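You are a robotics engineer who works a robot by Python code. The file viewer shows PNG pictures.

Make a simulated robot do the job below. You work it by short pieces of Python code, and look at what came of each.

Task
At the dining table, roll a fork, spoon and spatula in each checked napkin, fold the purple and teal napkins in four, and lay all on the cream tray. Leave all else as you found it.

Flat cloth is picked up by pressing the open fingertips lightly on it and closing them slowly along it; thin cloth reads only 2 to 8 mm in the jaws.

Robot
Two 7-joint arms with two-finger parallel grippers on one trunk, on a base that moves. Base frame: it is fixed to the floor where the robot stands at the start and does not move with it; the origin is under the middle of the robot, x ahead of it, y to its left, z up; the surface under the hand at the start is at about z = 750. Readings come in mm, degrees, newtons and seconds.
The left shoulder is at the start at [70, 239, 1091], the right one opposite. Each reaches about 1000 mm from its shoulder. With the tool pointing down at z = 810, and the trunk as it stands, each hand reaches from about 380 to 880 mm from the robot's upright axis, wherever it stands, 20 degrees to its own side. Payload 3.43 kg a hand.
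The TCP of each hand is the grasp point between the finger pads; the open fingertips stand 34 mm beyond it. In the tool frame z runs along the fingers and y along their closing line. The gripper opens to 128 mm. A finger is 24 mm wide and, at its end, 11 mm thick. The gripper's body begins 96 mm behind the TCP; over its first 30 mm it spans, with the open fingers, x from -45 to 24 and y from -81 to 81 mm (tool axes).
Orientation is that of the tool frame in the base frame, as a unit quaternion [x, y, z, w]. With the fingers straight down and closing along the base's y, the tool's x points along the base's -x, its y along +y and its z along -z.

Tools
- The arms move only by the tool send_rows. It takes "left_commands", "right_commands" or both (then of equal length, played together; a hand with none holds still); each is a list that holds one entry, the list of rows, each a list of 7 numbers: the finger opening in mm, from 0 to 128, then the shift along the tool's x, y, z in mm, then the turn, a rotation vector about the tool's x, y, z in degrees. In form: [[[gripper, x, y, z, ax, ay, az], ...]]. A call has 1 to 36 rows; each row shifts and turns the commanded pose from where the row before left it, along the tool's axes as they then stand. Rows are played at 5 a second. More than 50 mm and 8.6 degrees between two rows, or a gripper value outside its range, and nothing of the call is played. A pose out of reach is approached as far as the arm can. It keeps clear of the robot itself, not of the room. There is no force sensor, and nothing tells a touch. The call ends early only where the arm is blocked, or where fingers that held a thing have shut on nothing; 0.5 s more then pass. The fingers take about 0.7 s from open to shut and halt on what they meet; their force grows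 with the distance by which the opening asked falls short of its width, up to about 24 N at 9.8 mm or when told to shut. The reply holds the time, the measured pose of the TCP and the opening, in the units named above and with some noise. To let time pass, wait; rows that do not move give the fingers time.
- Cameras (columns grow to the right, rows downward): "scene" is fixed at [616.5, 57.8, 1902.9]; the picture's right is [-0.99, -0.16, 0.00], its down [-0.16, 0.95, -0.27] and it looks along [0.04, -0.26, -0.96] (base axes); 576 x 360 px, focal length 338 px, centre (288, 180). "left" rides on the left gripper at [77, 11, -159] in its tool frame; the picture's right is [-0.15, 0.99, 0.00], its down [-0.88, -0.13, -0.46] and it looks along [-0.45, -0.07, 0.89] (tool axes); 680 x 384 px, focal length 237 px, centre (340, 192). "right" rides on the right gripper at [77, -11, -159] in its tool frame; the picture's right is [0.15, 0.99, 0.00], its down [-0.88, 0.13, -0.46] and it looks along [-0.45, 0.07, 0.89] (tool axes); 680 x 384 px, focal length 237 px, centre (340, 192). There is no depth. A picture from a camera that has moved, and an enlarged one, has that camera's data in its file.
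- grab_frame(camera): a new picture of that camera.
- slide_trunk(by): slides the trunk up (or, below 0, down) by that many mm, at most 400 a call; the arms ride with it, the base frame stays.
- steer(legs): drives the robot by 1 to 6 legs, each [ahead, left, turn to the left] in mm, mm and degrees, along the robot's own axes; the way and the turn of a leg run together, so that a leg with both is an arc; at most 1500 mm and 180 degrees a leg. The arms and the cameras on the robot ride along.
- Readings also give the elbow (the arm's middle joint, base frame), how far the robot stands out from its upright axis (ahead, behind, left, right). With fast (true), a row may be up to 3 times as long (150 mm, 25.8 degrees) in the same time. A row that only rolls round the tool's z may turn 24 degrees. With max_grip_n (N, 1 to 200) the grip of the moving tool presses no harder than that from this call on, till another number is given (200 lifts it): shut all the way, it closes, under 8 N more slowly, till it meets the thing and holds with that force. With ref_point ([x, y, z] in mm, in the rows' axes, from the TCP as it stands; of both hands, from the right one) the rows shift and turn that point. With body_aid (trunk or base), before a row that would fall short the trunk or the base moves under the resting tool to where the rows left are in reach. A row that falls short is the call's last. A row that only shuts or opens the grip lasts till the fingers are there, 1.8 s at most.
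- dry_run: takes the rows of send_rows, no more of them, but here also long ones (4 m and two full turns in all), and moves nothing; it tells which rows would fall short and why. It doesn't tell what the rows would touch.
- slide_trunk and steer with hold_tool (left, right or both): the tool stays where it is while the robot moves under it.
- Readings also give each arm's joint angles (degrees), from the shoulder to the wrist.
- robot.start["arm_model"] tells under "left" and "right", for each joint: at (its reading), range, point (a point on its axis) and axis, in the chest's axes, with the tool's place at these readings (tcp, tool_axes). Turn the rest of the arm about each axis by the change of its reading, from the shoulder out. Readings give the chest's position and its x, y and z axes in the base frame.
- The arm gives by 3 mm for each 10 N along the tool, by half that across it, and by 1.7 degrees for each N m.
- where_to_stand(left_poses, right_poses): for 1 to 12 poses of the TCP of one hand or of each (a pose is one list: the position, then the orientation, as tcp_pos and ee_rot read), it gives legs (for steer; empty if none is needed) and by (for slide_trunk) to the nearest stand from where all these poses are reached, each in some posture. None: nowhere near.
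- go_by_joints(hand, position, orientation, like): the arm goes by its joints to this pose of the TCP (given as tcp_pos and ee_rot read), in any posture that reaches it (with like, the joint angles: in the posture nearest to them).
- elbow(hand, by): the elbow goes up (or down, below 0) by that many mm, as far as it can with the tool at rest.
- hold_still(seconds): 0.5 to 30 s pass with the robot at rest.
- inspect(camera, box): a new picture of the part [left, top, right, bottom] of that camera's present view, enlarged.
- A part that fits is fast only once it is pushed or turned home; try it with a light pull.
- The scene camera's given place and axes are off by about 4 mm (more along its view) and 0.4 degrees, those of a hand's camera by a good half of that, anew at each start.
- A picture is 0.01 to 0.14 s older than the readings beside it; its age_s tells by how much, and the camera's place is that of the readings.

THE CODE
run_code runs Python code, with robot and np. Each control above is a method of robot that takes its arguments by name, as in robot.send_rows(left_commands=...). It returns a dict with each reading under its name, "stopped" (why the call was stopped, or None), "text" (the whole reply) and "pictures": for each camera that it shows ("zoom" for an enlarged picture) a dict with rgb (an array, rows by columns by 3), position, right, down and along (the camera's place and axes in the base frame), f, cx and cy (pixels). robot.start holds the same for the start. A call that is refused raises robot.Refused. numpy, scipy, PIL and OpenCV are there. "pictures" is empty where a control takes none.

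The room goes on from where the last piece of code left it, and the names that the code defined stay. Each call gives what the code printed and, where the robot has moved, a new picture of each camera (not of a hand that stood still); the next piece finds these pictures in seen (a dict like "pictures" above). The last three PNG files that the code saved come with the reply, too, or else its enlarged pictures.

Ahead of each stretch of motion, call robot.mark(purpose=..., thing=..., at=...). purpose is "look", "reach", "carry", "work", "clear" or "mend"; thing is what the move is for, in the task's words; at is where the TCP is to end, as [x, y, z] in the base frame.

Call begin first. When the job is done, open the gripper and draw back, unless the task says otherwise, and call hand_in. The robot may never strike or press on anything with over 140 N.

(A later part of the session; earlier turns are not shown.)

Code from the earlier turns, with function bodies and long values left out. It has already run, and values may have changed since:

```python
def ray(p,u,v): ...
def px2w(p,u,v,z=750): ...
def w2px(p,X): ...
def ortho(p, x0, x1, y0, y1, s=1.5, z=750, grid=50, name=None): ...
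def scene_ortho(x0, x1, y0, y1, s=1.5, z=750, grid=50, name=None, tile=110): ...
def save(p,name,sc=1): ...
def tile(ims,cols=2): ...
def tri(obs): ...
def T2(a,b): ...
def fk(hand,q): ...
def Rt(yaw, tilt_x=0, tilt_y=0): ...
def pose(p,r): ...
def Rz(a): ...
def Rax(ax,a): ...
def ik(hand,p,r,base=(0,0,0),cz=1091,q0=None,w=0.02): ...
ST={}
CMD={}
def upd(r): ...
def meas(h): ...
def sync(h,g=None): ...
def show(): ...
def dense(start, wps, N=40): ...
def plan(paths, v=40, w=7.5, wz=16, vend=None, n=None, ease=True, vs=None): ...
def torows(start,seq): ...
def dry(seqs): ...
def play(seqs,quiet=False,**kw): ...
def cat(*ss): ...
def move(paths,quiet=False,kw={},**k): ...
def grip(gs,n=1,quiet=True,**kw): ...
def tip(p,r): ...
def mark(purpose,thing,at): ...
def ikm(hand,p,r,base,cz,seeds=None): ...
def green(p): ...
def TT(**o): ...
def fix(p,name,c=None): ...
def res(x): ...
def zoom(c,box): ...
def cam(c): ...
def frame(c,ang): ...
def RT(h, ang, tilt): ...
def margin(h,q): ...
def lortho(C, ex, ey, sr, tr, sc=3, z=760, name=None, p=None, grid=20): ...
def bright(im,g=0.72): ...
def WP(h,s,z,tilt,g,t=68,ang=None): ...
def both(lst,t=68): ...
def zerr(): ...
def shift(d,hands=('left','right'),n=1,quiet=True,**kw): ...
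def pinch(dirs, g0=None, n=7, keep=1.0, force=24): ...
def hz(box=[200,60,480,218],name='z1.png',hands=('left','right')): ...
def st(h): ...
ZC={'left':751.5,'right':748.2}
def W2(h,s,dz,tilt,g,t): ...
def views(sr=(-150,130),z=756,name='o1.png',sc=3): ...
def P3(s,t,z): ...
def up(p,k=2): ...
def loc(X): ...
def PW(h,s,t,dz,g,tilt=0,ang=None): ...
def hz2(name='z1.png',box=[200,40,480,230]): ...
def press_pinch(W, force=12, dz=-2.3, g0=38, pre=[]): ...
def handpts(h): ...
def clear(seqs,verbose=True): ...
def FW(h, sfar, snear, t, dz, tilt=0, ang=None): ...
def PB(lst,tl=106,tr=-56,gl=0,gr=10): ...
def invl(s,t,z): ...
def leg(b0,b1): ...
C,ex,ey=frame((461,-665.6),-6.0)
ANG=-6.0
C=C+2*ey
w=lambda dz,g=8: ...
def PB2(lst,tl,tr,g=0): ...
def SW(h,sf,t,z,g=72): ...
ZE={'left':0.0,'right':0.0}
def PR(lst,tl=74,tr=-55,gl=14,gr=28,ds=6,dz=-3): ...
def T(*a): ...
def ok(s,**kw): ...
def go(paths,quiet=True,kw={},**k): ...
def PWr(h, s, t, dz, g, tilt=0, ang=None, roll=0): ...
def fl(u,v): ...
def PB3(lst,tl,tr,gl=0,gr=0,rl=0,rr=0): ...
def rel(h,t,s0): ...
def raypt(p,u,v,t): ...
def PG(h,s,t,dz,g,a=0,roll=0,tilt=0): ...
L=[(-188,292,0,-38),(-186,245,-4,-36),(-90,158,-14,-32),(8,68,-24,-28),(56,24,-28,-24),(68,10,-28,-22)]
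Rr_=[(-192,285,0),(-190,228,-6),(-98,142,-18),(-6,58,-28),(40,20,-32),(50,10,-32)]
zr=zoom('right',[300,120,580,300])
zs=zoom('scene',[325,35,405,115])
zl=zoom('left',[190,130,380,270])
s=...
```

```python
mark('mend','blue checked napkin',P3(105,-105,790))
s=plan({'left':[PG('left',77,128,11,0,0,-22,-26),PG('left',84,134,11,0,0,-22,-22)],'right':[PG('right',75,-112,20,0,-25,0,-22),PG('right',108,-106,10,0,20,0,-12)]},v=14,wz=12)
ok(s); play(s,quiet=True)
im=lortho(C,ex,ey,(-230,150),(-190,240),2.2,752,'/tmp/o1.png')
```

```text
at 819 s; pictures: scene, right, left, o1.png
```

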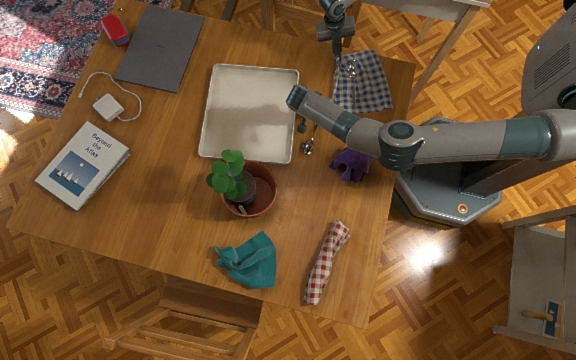

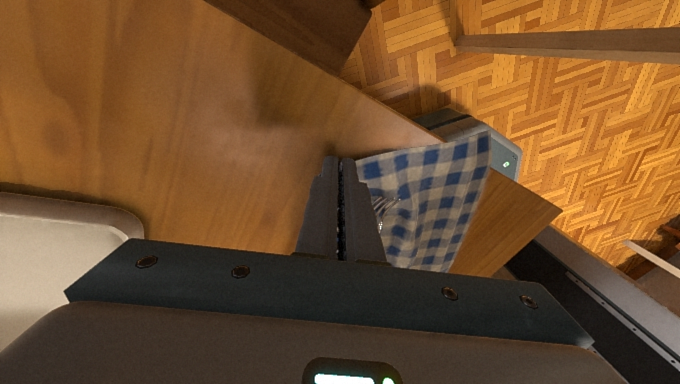

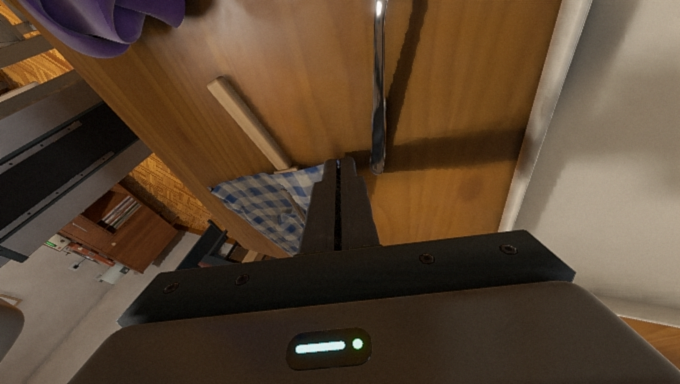

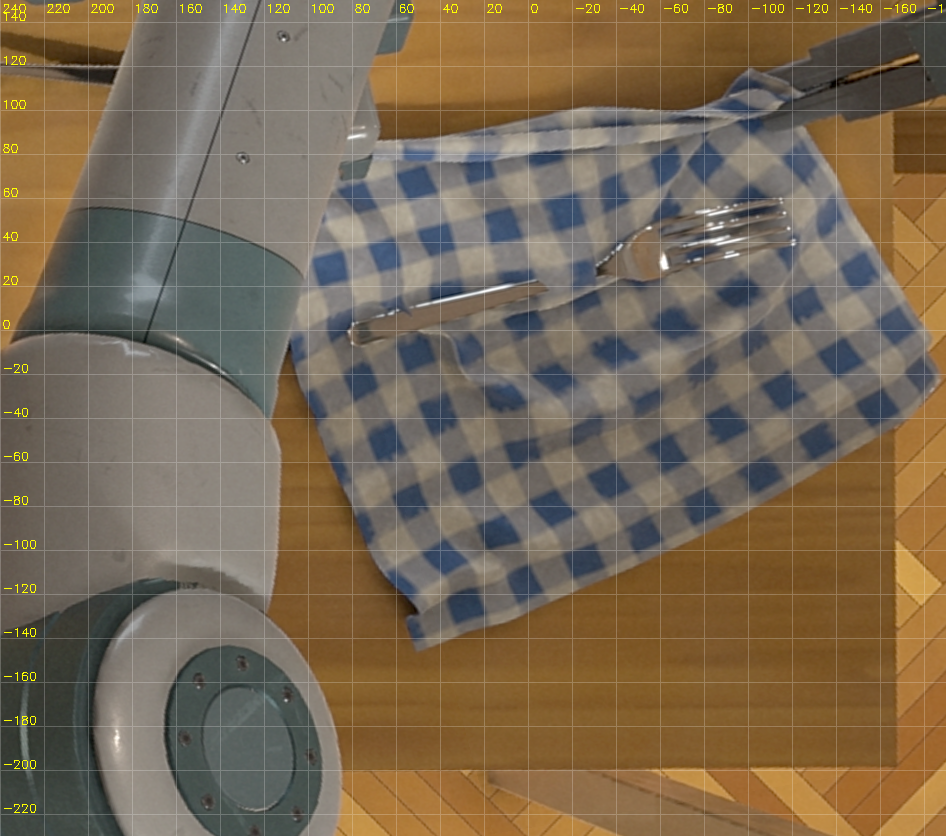

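```python
zs=zoom('scene',[325,42,375,78]); save(bright(zs['rgb']),'b.png',2)
zs2=zoom('scene',[322,60,382,115]); save(bright(zs2['rgb']),'c.png',2)
zr=zoom('right',[330,120,500,275]); save(bright(zr['rgb']),'a.png',2)
```

```text
at 819 s; pictures: b.png, c.png, a.png
```

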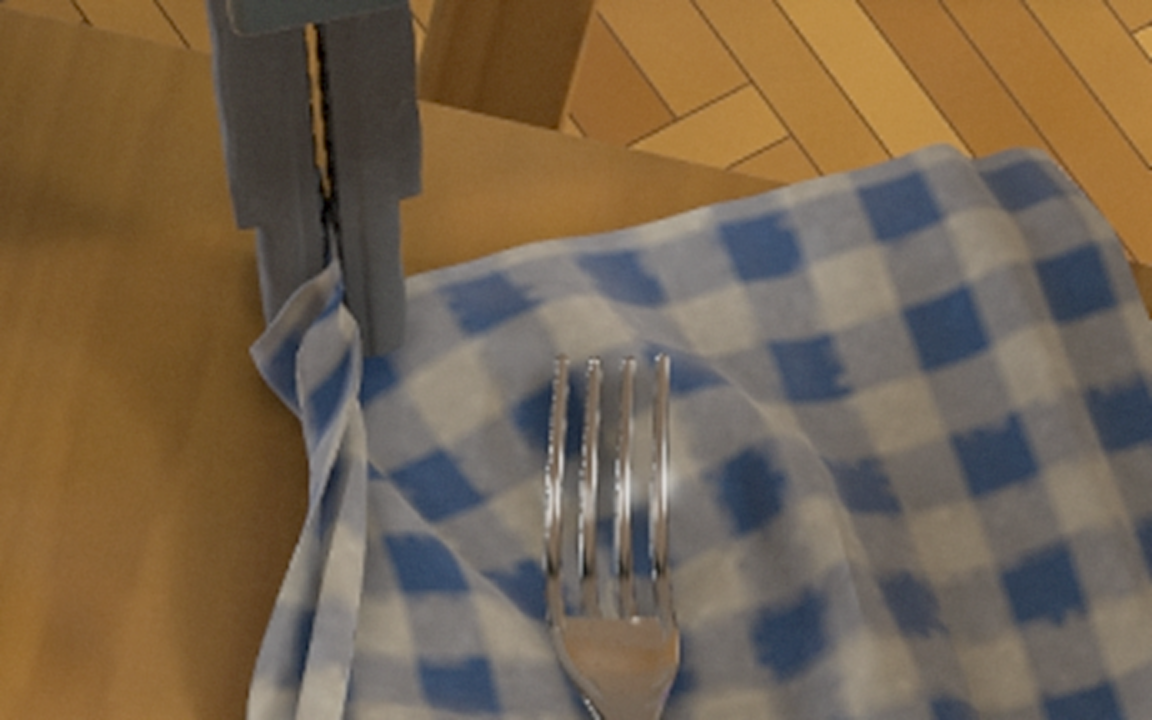

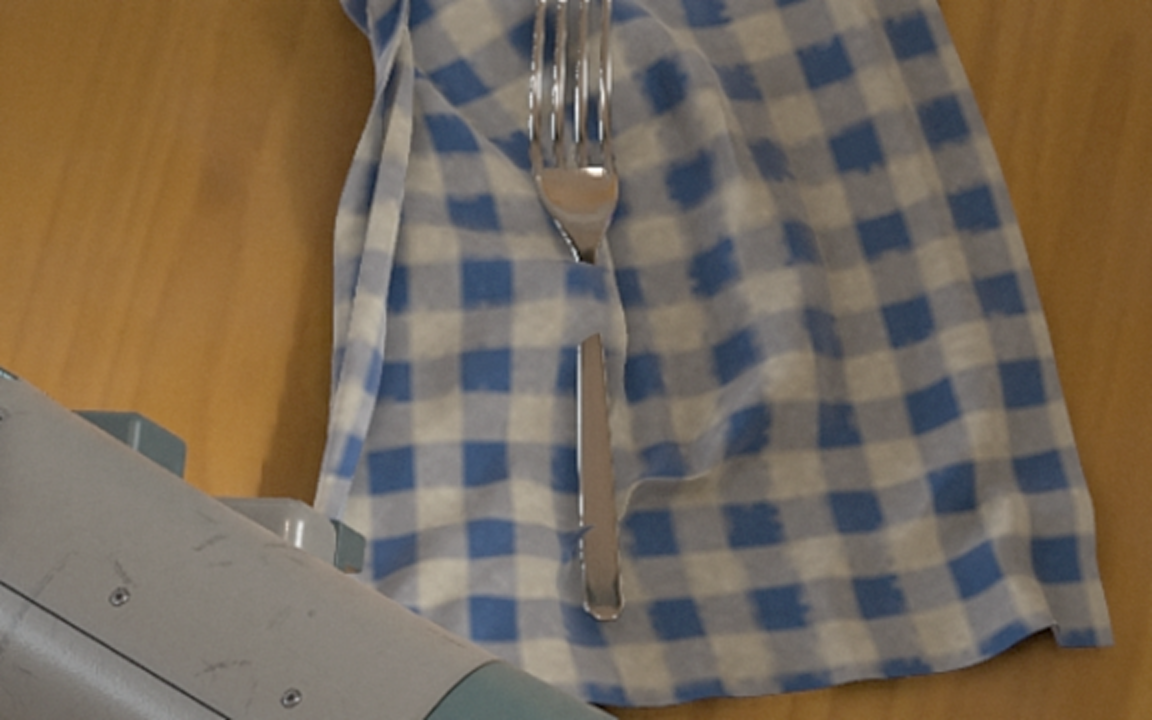

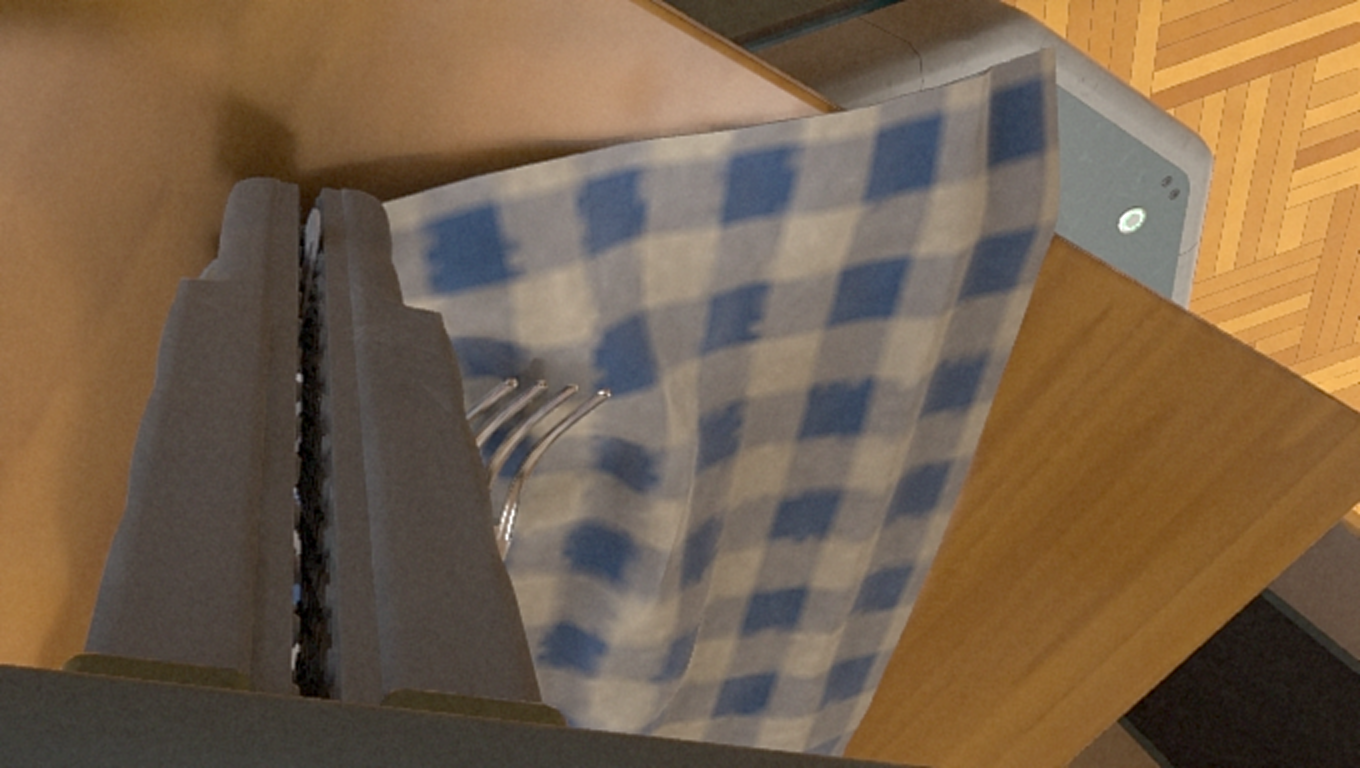

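```python
mark('mend','fork',P3(38,-62,850))
s={'right':[(CMD['right'][0],CMD['right'][1],g) for g in (16,28)]}
play(s,quiet=True)
go({'right':[PG('right',106,-112,35,34,20,0,-10),PG('right',50,-75,62,44,15,0,0)]},v=22)
im=lortho(C,ex,ey,(-170,190),(-200,200),2.3,752,'/tmp/o1.png')
zr=zoom('right',[200,80,480,270]); save(bright(zr['rgb']),'a.png',2)
```

```text
at 822 s; pictures: scene, right, o1.png, a.png
```

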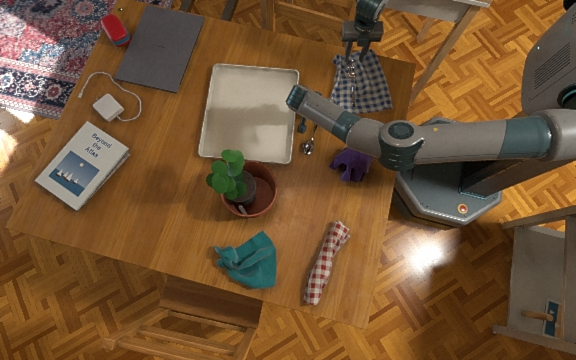

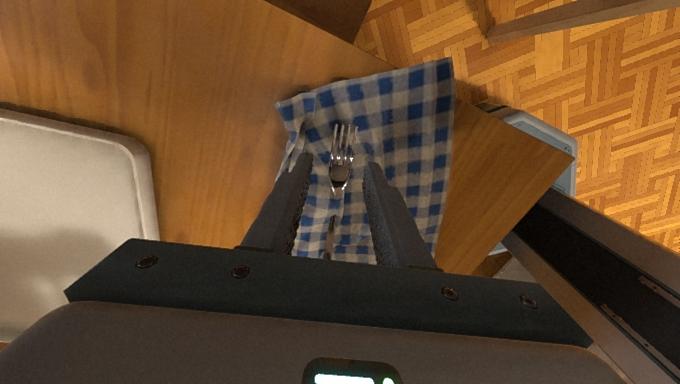

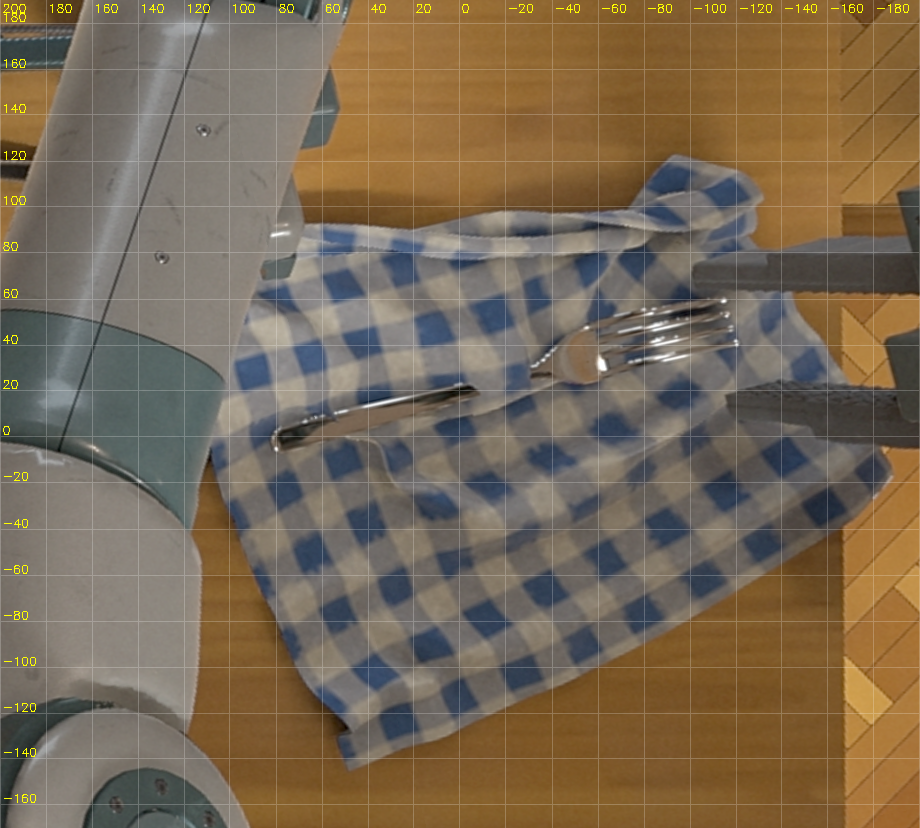

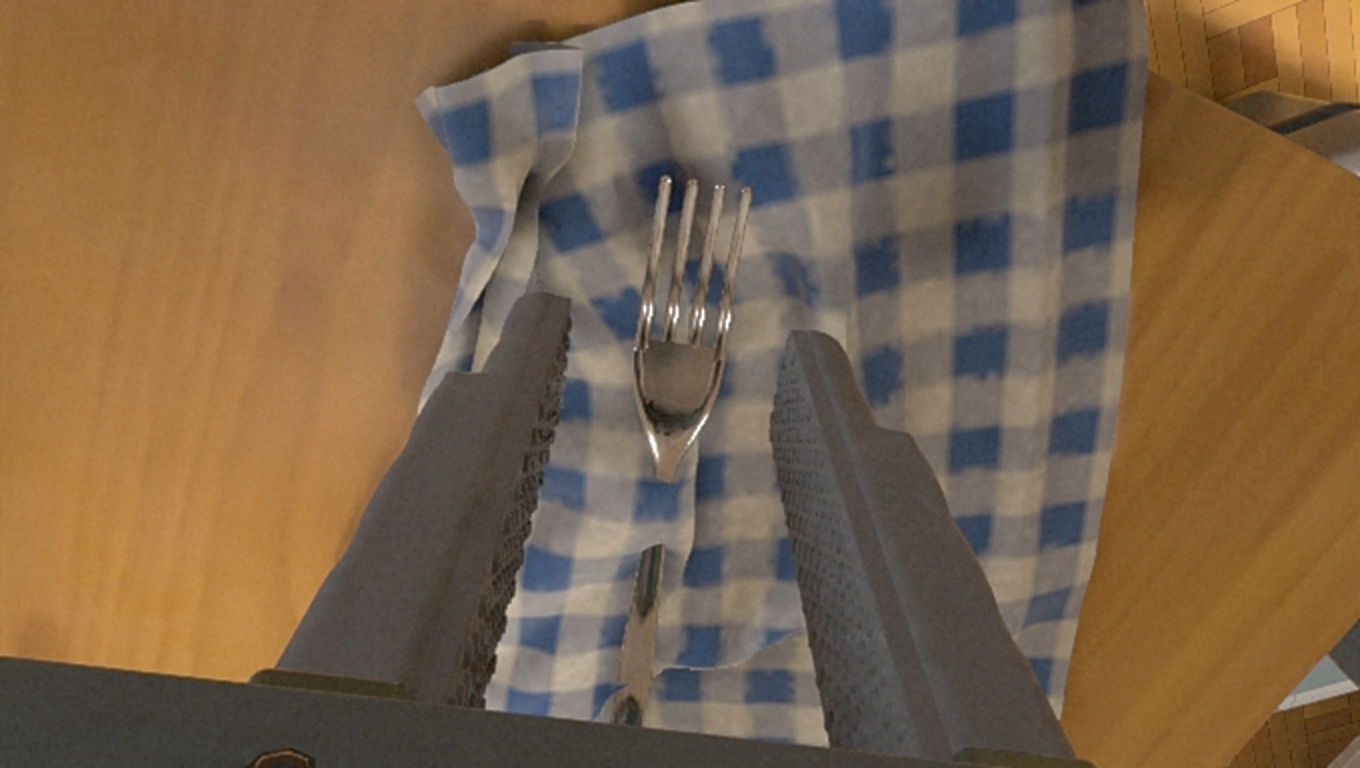

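```python
zs=zoom('scene',[325,45,375,95]); save(bright(zs['rgb']),'b.png',2)
print(w2px(zs,P3(35,-55,756))*2)
```

```text
[608.94837565 413.65004343]
at 822 s; pictures: b.png
```

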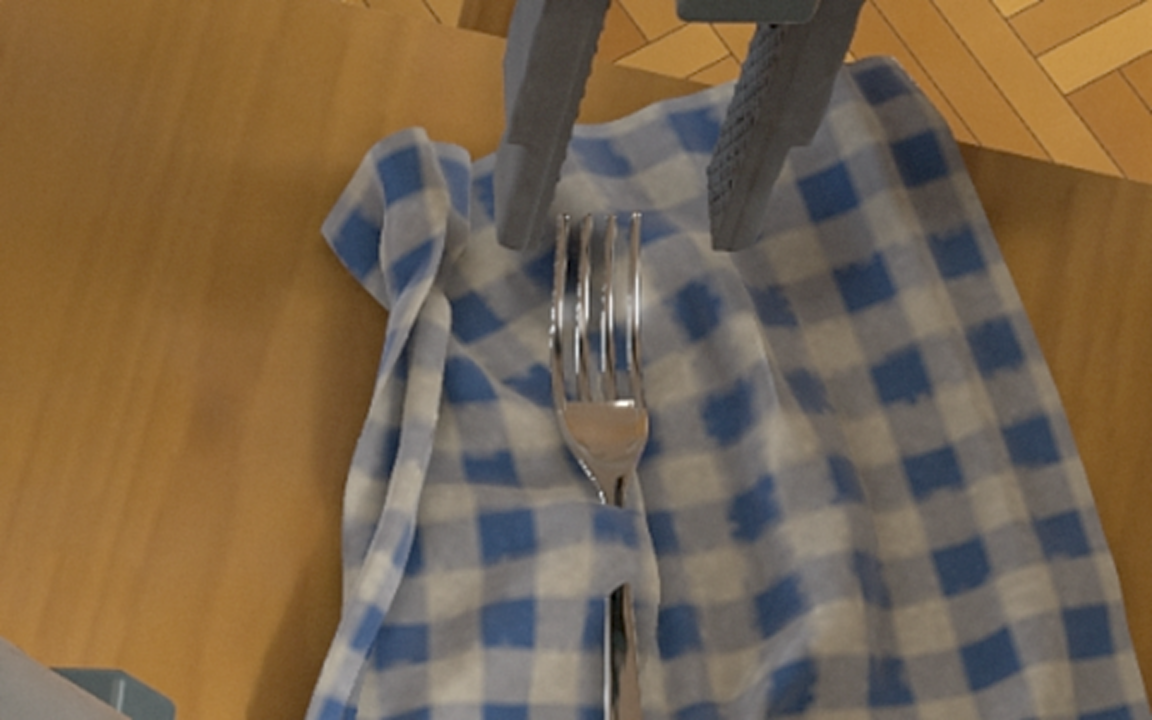

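```python
for nm,a,b in [('tine far',(667,179),(564,216)),('tine near',(747,190),(638,215)),('root far',(638,350),(560,405)),('root near',(724,356),(645,402)),('hole2',(658,546),(620,586)),('blue near',(795,278),(700,310)),('blue far',(620,320),(530,380)),('FR',(416,98),(322,232)),('fold',(582,48),(470,152))]:
    print(nm,end=' '); T((zr,a[0]/2,a[1]/2),(zs,b[0]/2,b[1]/2))
```

```text
tine far [  61.6 -102.1   18.9] [1.5 1.5]
tine near [  42.8 -107.5   18.8] [1.8 1.8]
root far [ 49.8 -54.6   5. ] [1.6 1.6]
root near [ 27.6 -62.1   4. ] [1.4 1.4]
hole2 [22.1 -1.9 10. ] [0.9 0.9]
blue near [ 20.1 -90.6   8.2] [1.9 1.9]
blue far [ 58.4 -60.4   4.6] [0.7 0.7]
FR [124.  -92.3   2.7] [1.6 1.6]
fold [  90.5 -120.1   12.4] [1.5 1.5]
at 822 s; pictures: none, as the robot has not moved
```

```python
mark('mend','fork',P3(48,-90,790))
s=plan({'right':[PG('right',48,-88,25,38,16),PG('right',48,-89,8,34,16)]},vs=[25,10])
s2={'right':[(s['right'][-1][0],s['right'][-1][1],g) for g in (26,16,6,6)]}
play(ok(cat(s,s2)),quiet=True,max_grip_n=16); print(ST['right_opening'],zerr())
zr=zoom('right',[260,100,420,250]); save(bright(zr['rgb']),'a.png',2)
```

```text
23.4 {'left': (np.float64(756.5), np.float64(-1.2)), 'right': (np.float64(756.8), np.float64(0.6))}
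at 825 s; pictures: scene, right, a.png
```

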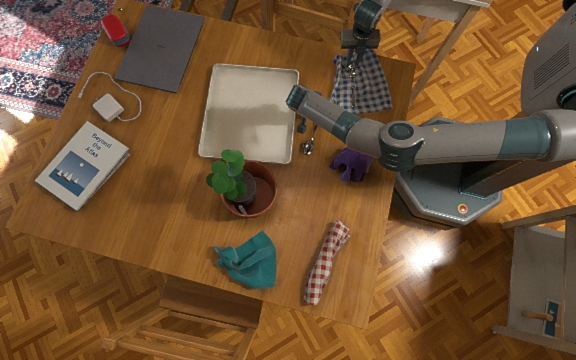

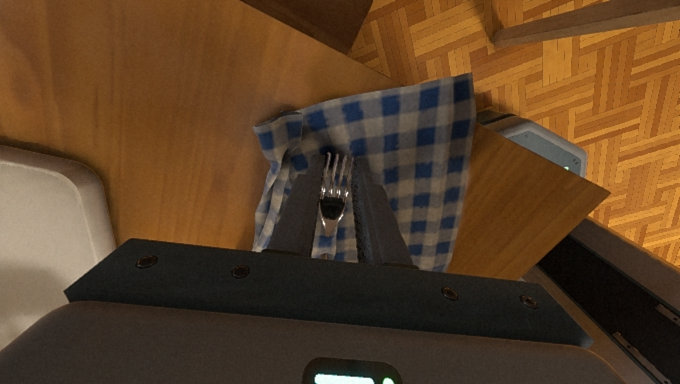

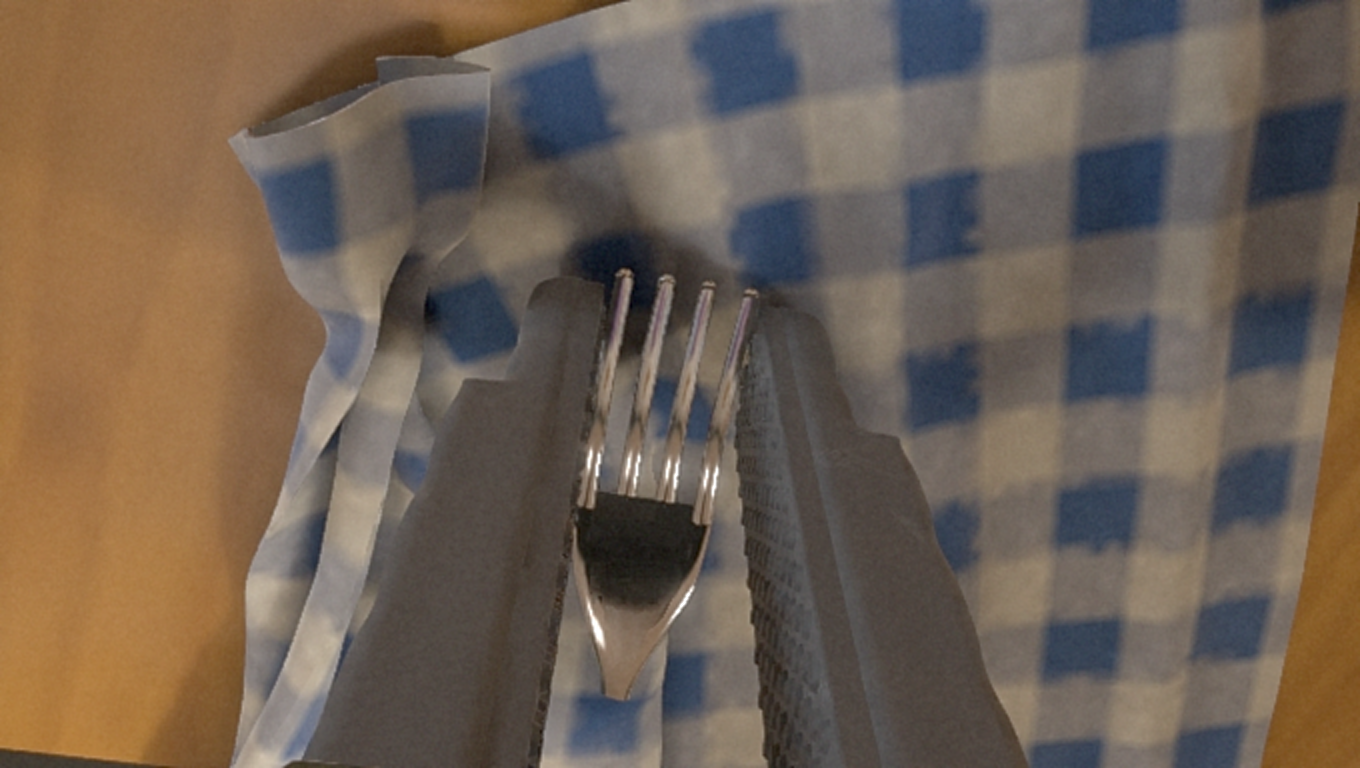

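```python
mark('mend','fork',P3(0,-150,798))
go({'right':[PG('right',30,-100,13,6,2),PG('right',2,-150,15,6,-12)],'left':[PG('left',78,138,12,0,0,-22,-20),PG('left',66,146,14,0,0,-22,-16)]},v=12,w=4,wz=6)
print(ST['right_opening'],ST['left_opening'])
im=lortho(C,ex,ey,(-170,190),(-200,200),2.3,752,'/tmp/o1.png')
```

```text
23.4 1.7
at 827 s; pictures: scene, right, left, o1.png
```

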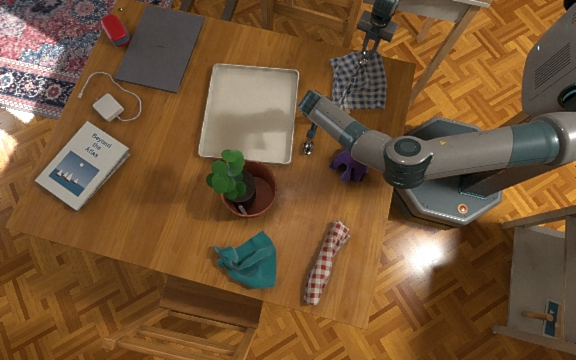

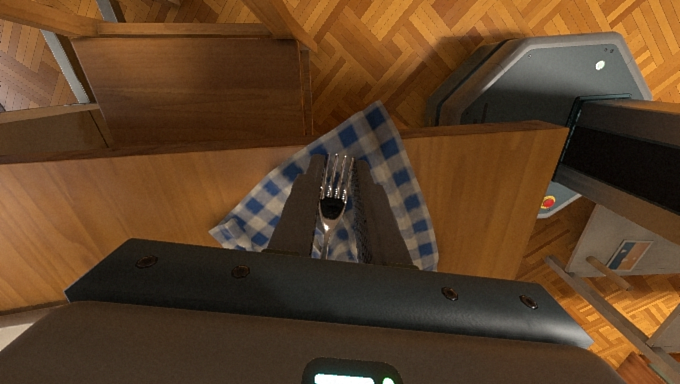

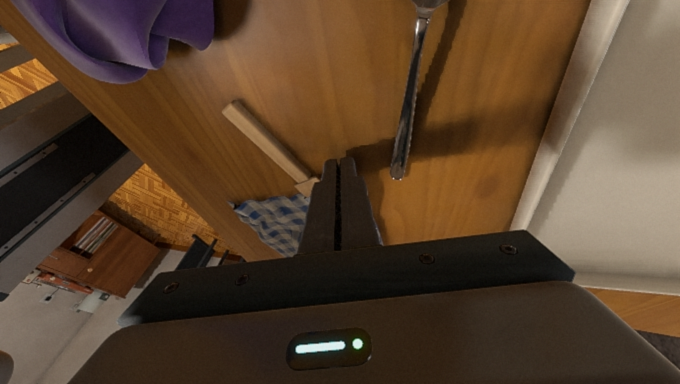

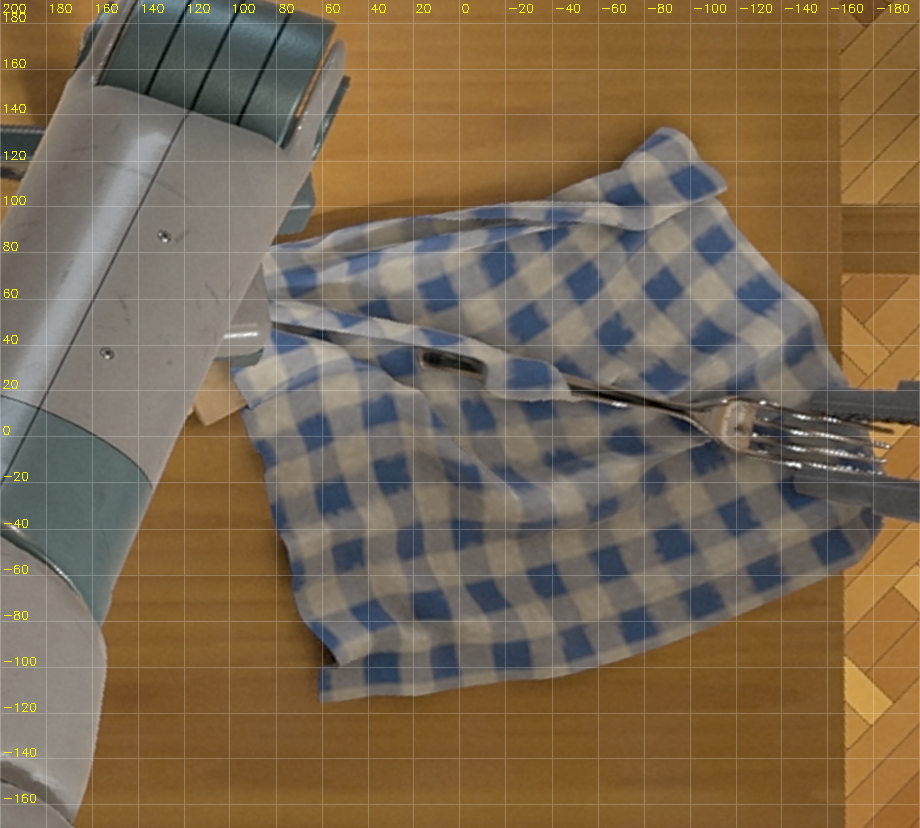

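```python
mark('mend','fork',P3(-6,-190,800))
go({'right':[PG('right',-5,-188,17,6,-12)],'left':[PG('left',72,184,16,0,0,-22,-16)]},v=10)
print(ST['right_opening'],ST['left_opening'])
im=lortho(C,ex,ey,(-170,190),(-200,200),2.3,752,'/tmp/o1.png')
```

```text
23.4 1.7
at 829 s; pictures: scene, right, left, o1.png
```

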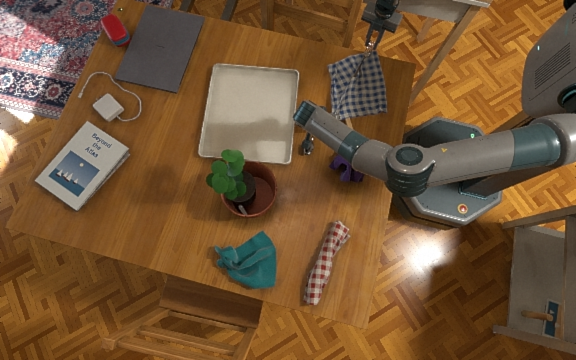

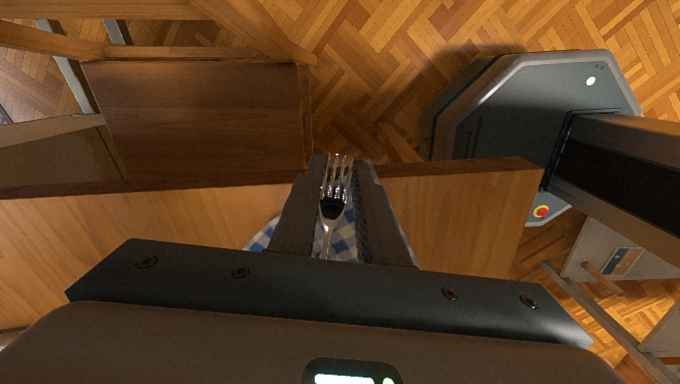

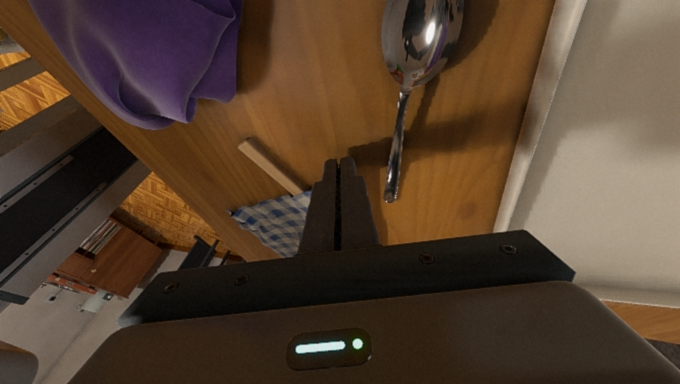

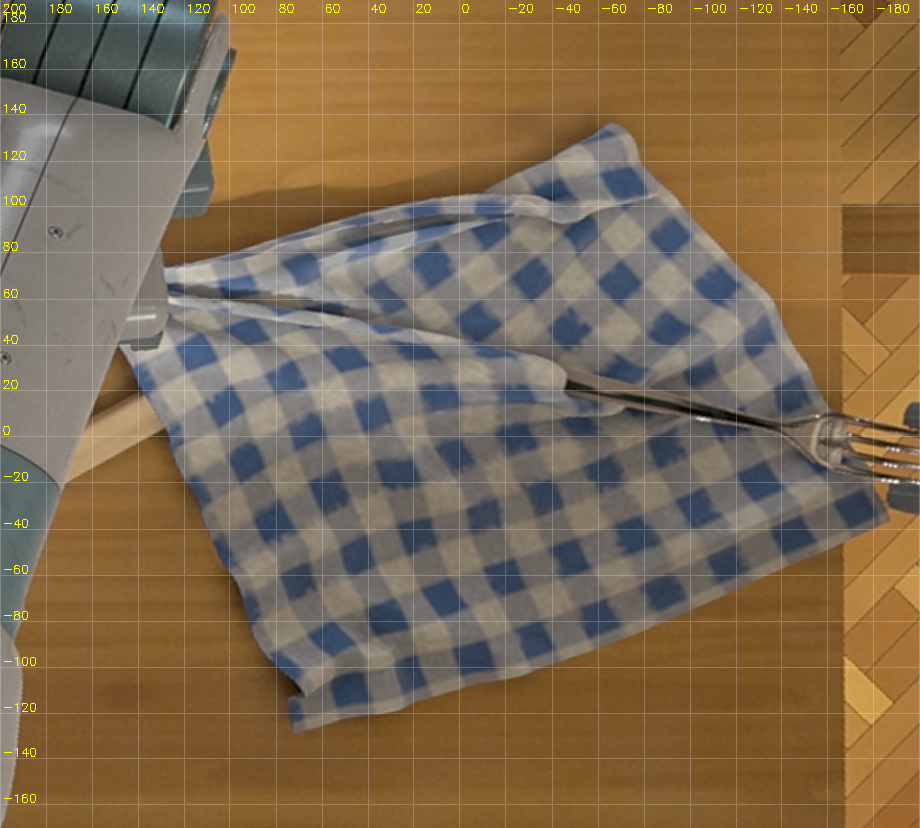

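```python
go({'right':[PG('right',-8,-203,18,6,-12)],'left':[PG('left',76,204,17,0,0,-22,-16)]},v=7)
print(ST['right_opening'],ST['left_opening'])
im=lortho(C,ex,ey,(-170,190),(-220,200),2.3,752,'/tmp/o1.png')
```

```text
23.4 1.7
at 830 s; pictures: scene, right, left, o1.png
```

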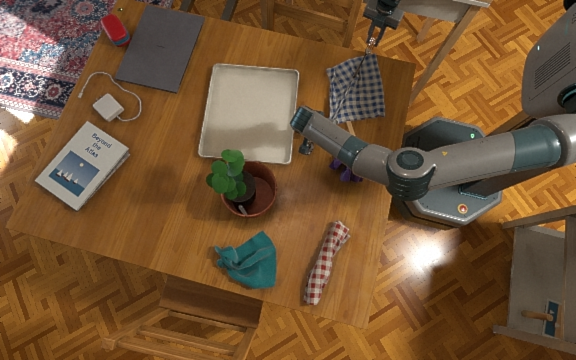

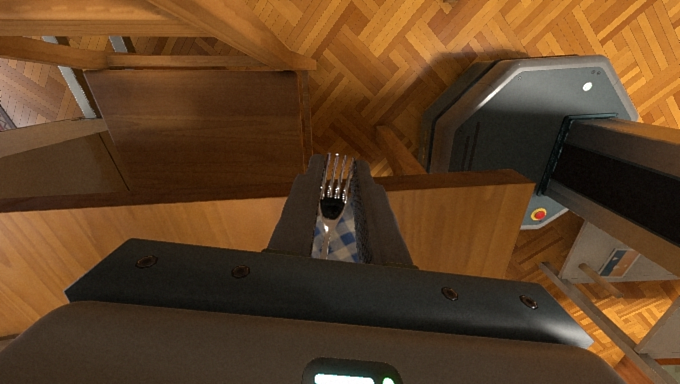

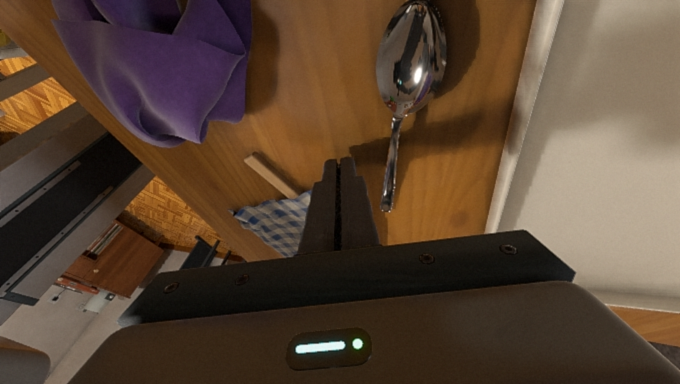

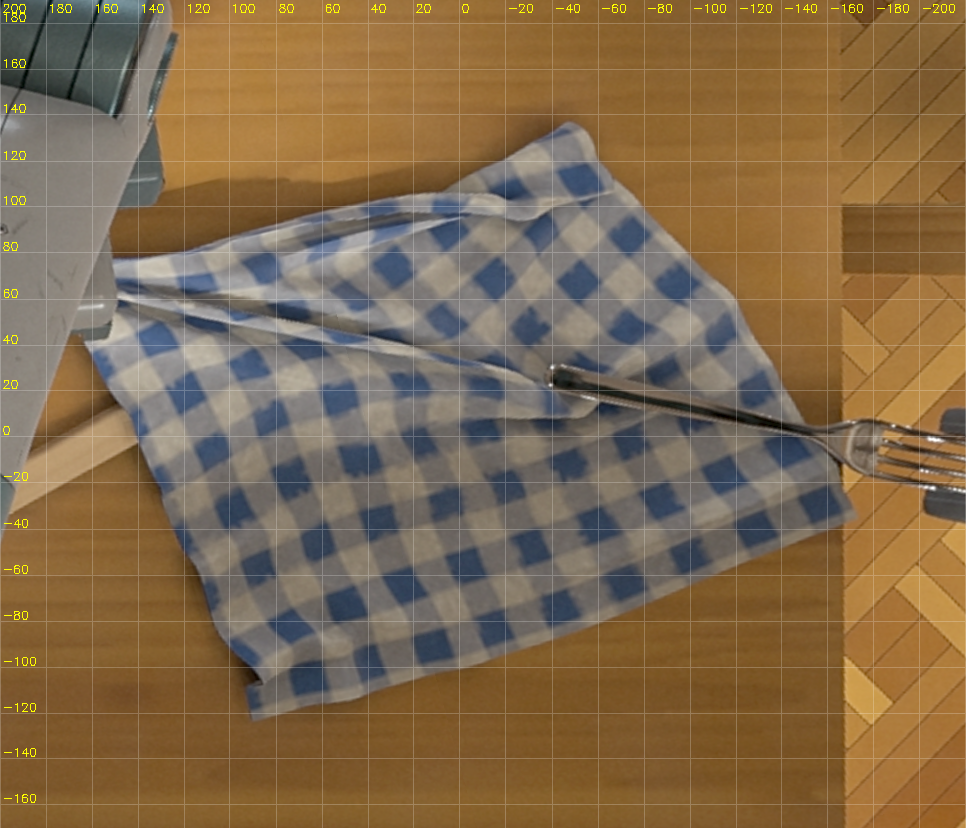

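```python
mark('mend','fork',P3(165,-135,790))
s=plan({'right':[PG('right',5,-200,45,6,-10),PG('right',110,-165,52,6,-3),PG('right',165,-138,32,6,0),PG('right',167,-135,7,6,0)]},vs=[15,26,22,10])
ok(s); play(s,quiet=True); print(ST['right_opening'],zerr())
im=lortho(C,ex,ey,(-170,240),(-220,200),2.0,752,'/tmp/o1.png')
```

```text
23.4 {'left': (np.float64(763.2), np.float64(-1.6)), 'right': (np.float64(756.4), np.float64(1.2))}
at 833 s; pictures: scene, right, o1.png
```

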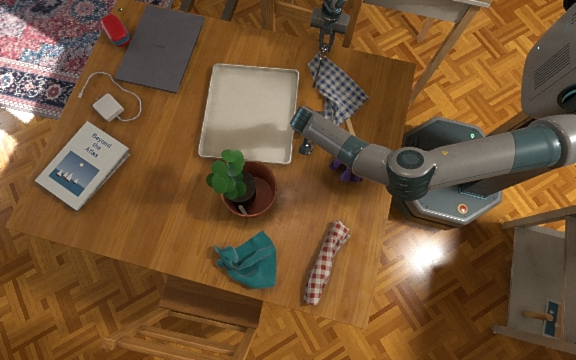

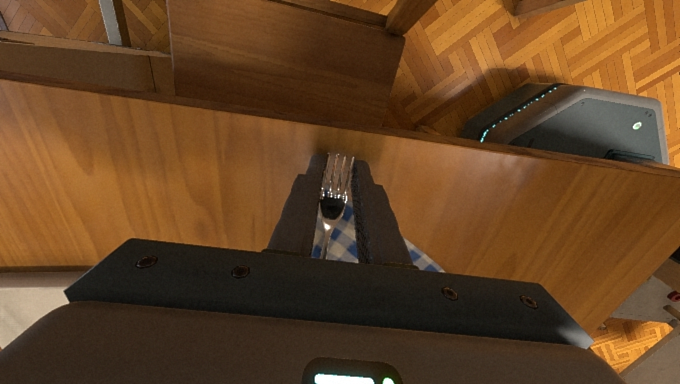

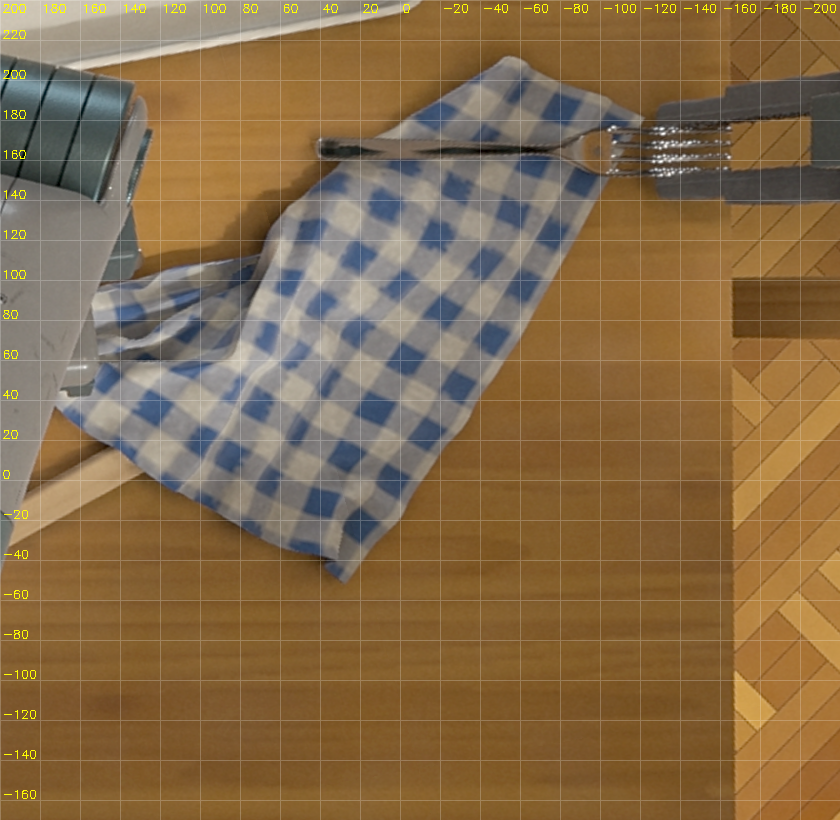

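```python
zs=zoom('scene',[298,45,358,100]); save(bright(zs['rgb']),'b.png',2)
zs2=zoom('scene',[300,70,375,135]); save(bright(zs2['rgb']),'c.png',2)
zl=zoom('left',[220,140,400,270]); save(bright(zl['rgb'])[::-1,::-1],'a.png',2)
```

```text
at 834 s; pictures: b.png, c.png, a.png
```

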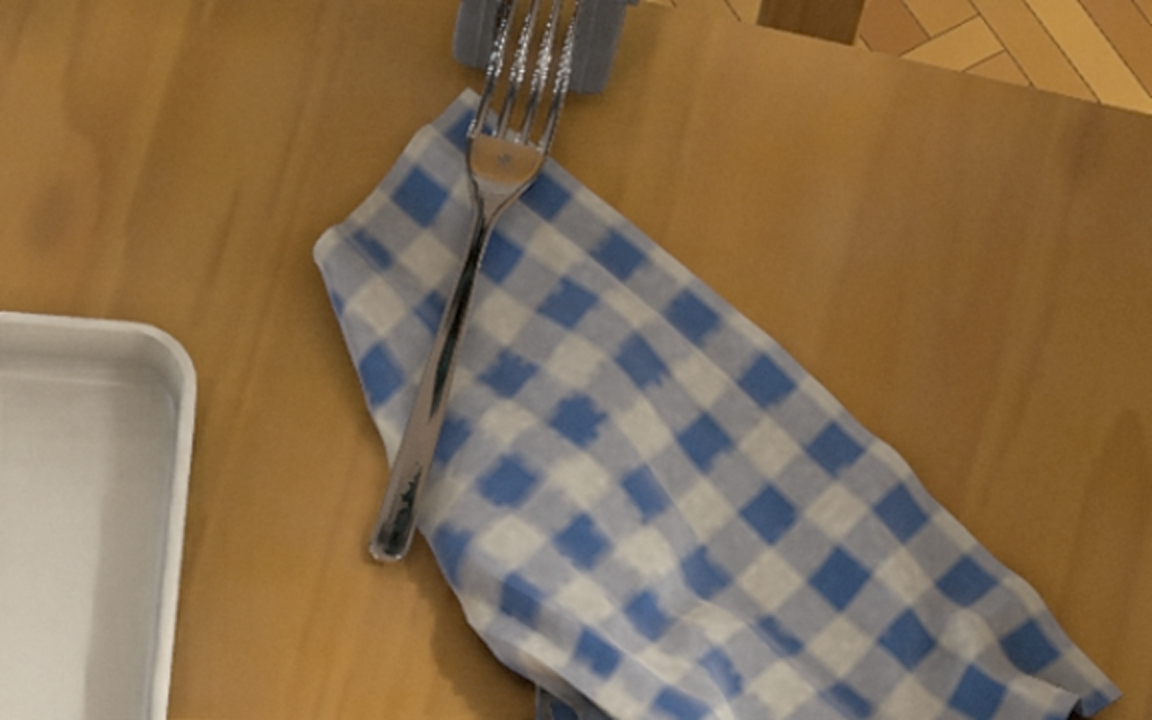

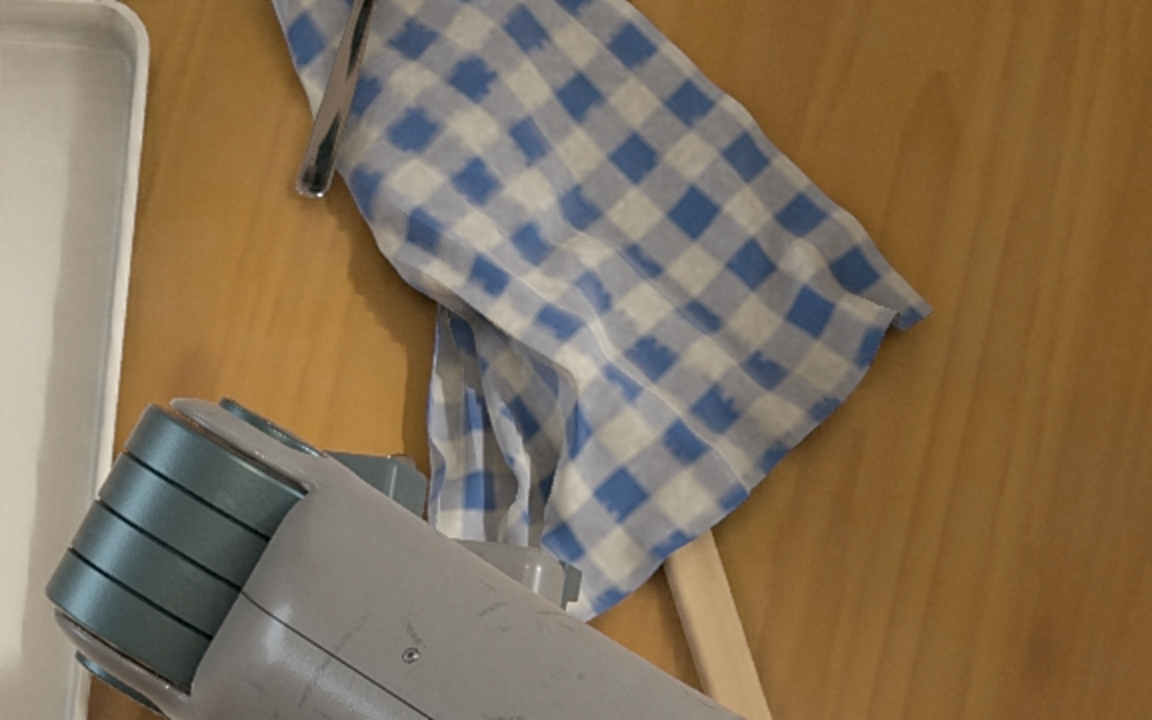

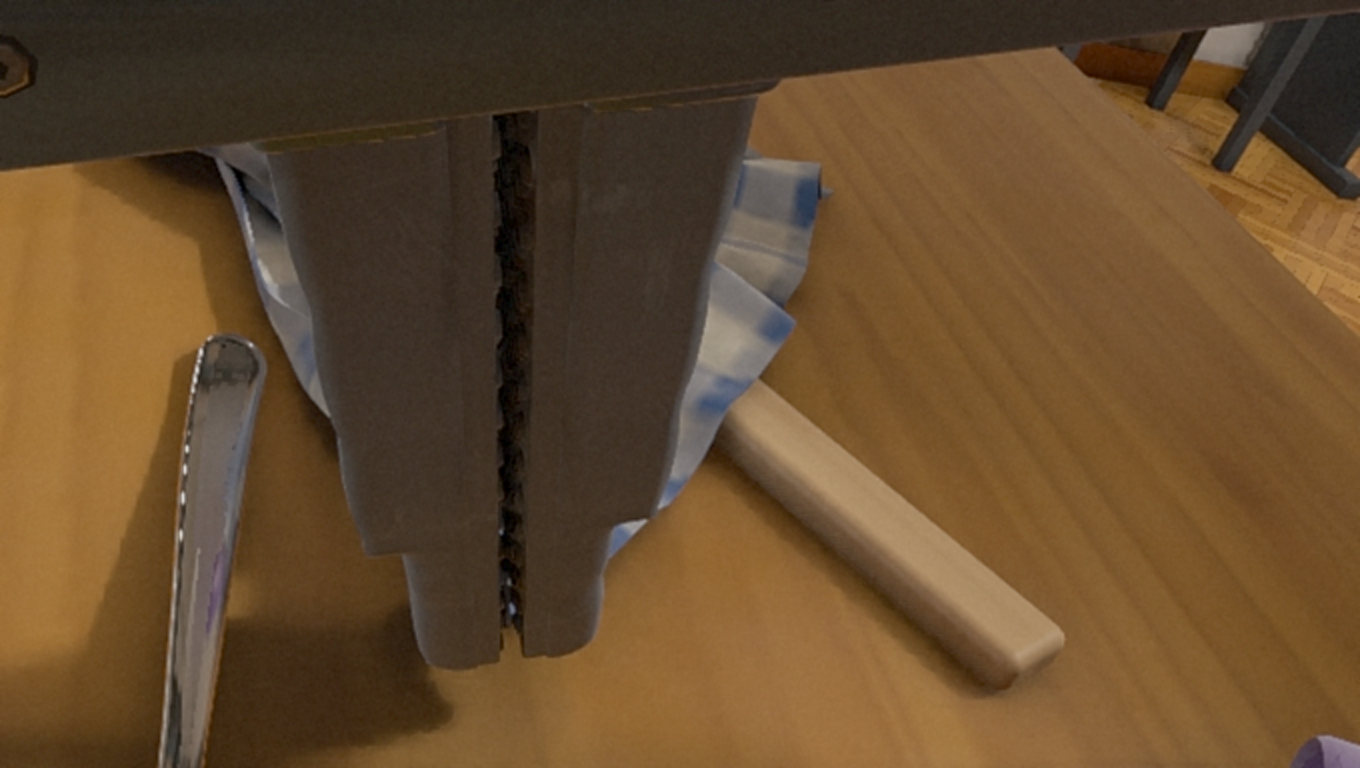

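```python
mark('mend','spatula',P3(-10,170,835))
s=plan({'left':[PG('left',80,188,10,0,0,-18,-12)]},v=15)
s=cat(s,{'left':[(s['left'][-1][0],s['left'][-1][1],g) for g in (14,26)]})
play(ok(s),quiet=True)
go({'left':[PG('left',72,198,40,32,5,-10,-6),PG('left',-10,168,55,36,27,0,0)]},v=24)
zl=zoom('left',[260,90,430,250]); save(bright(zl['rgb']),'a.png',2)
im=lortho(C,ex,ey,(-80,130),(40,260),4,758,'/tmp/o1.png',p=cam('left'))
```

```text
at 837 s; pictures: scene, left, a.png, o1.png
```

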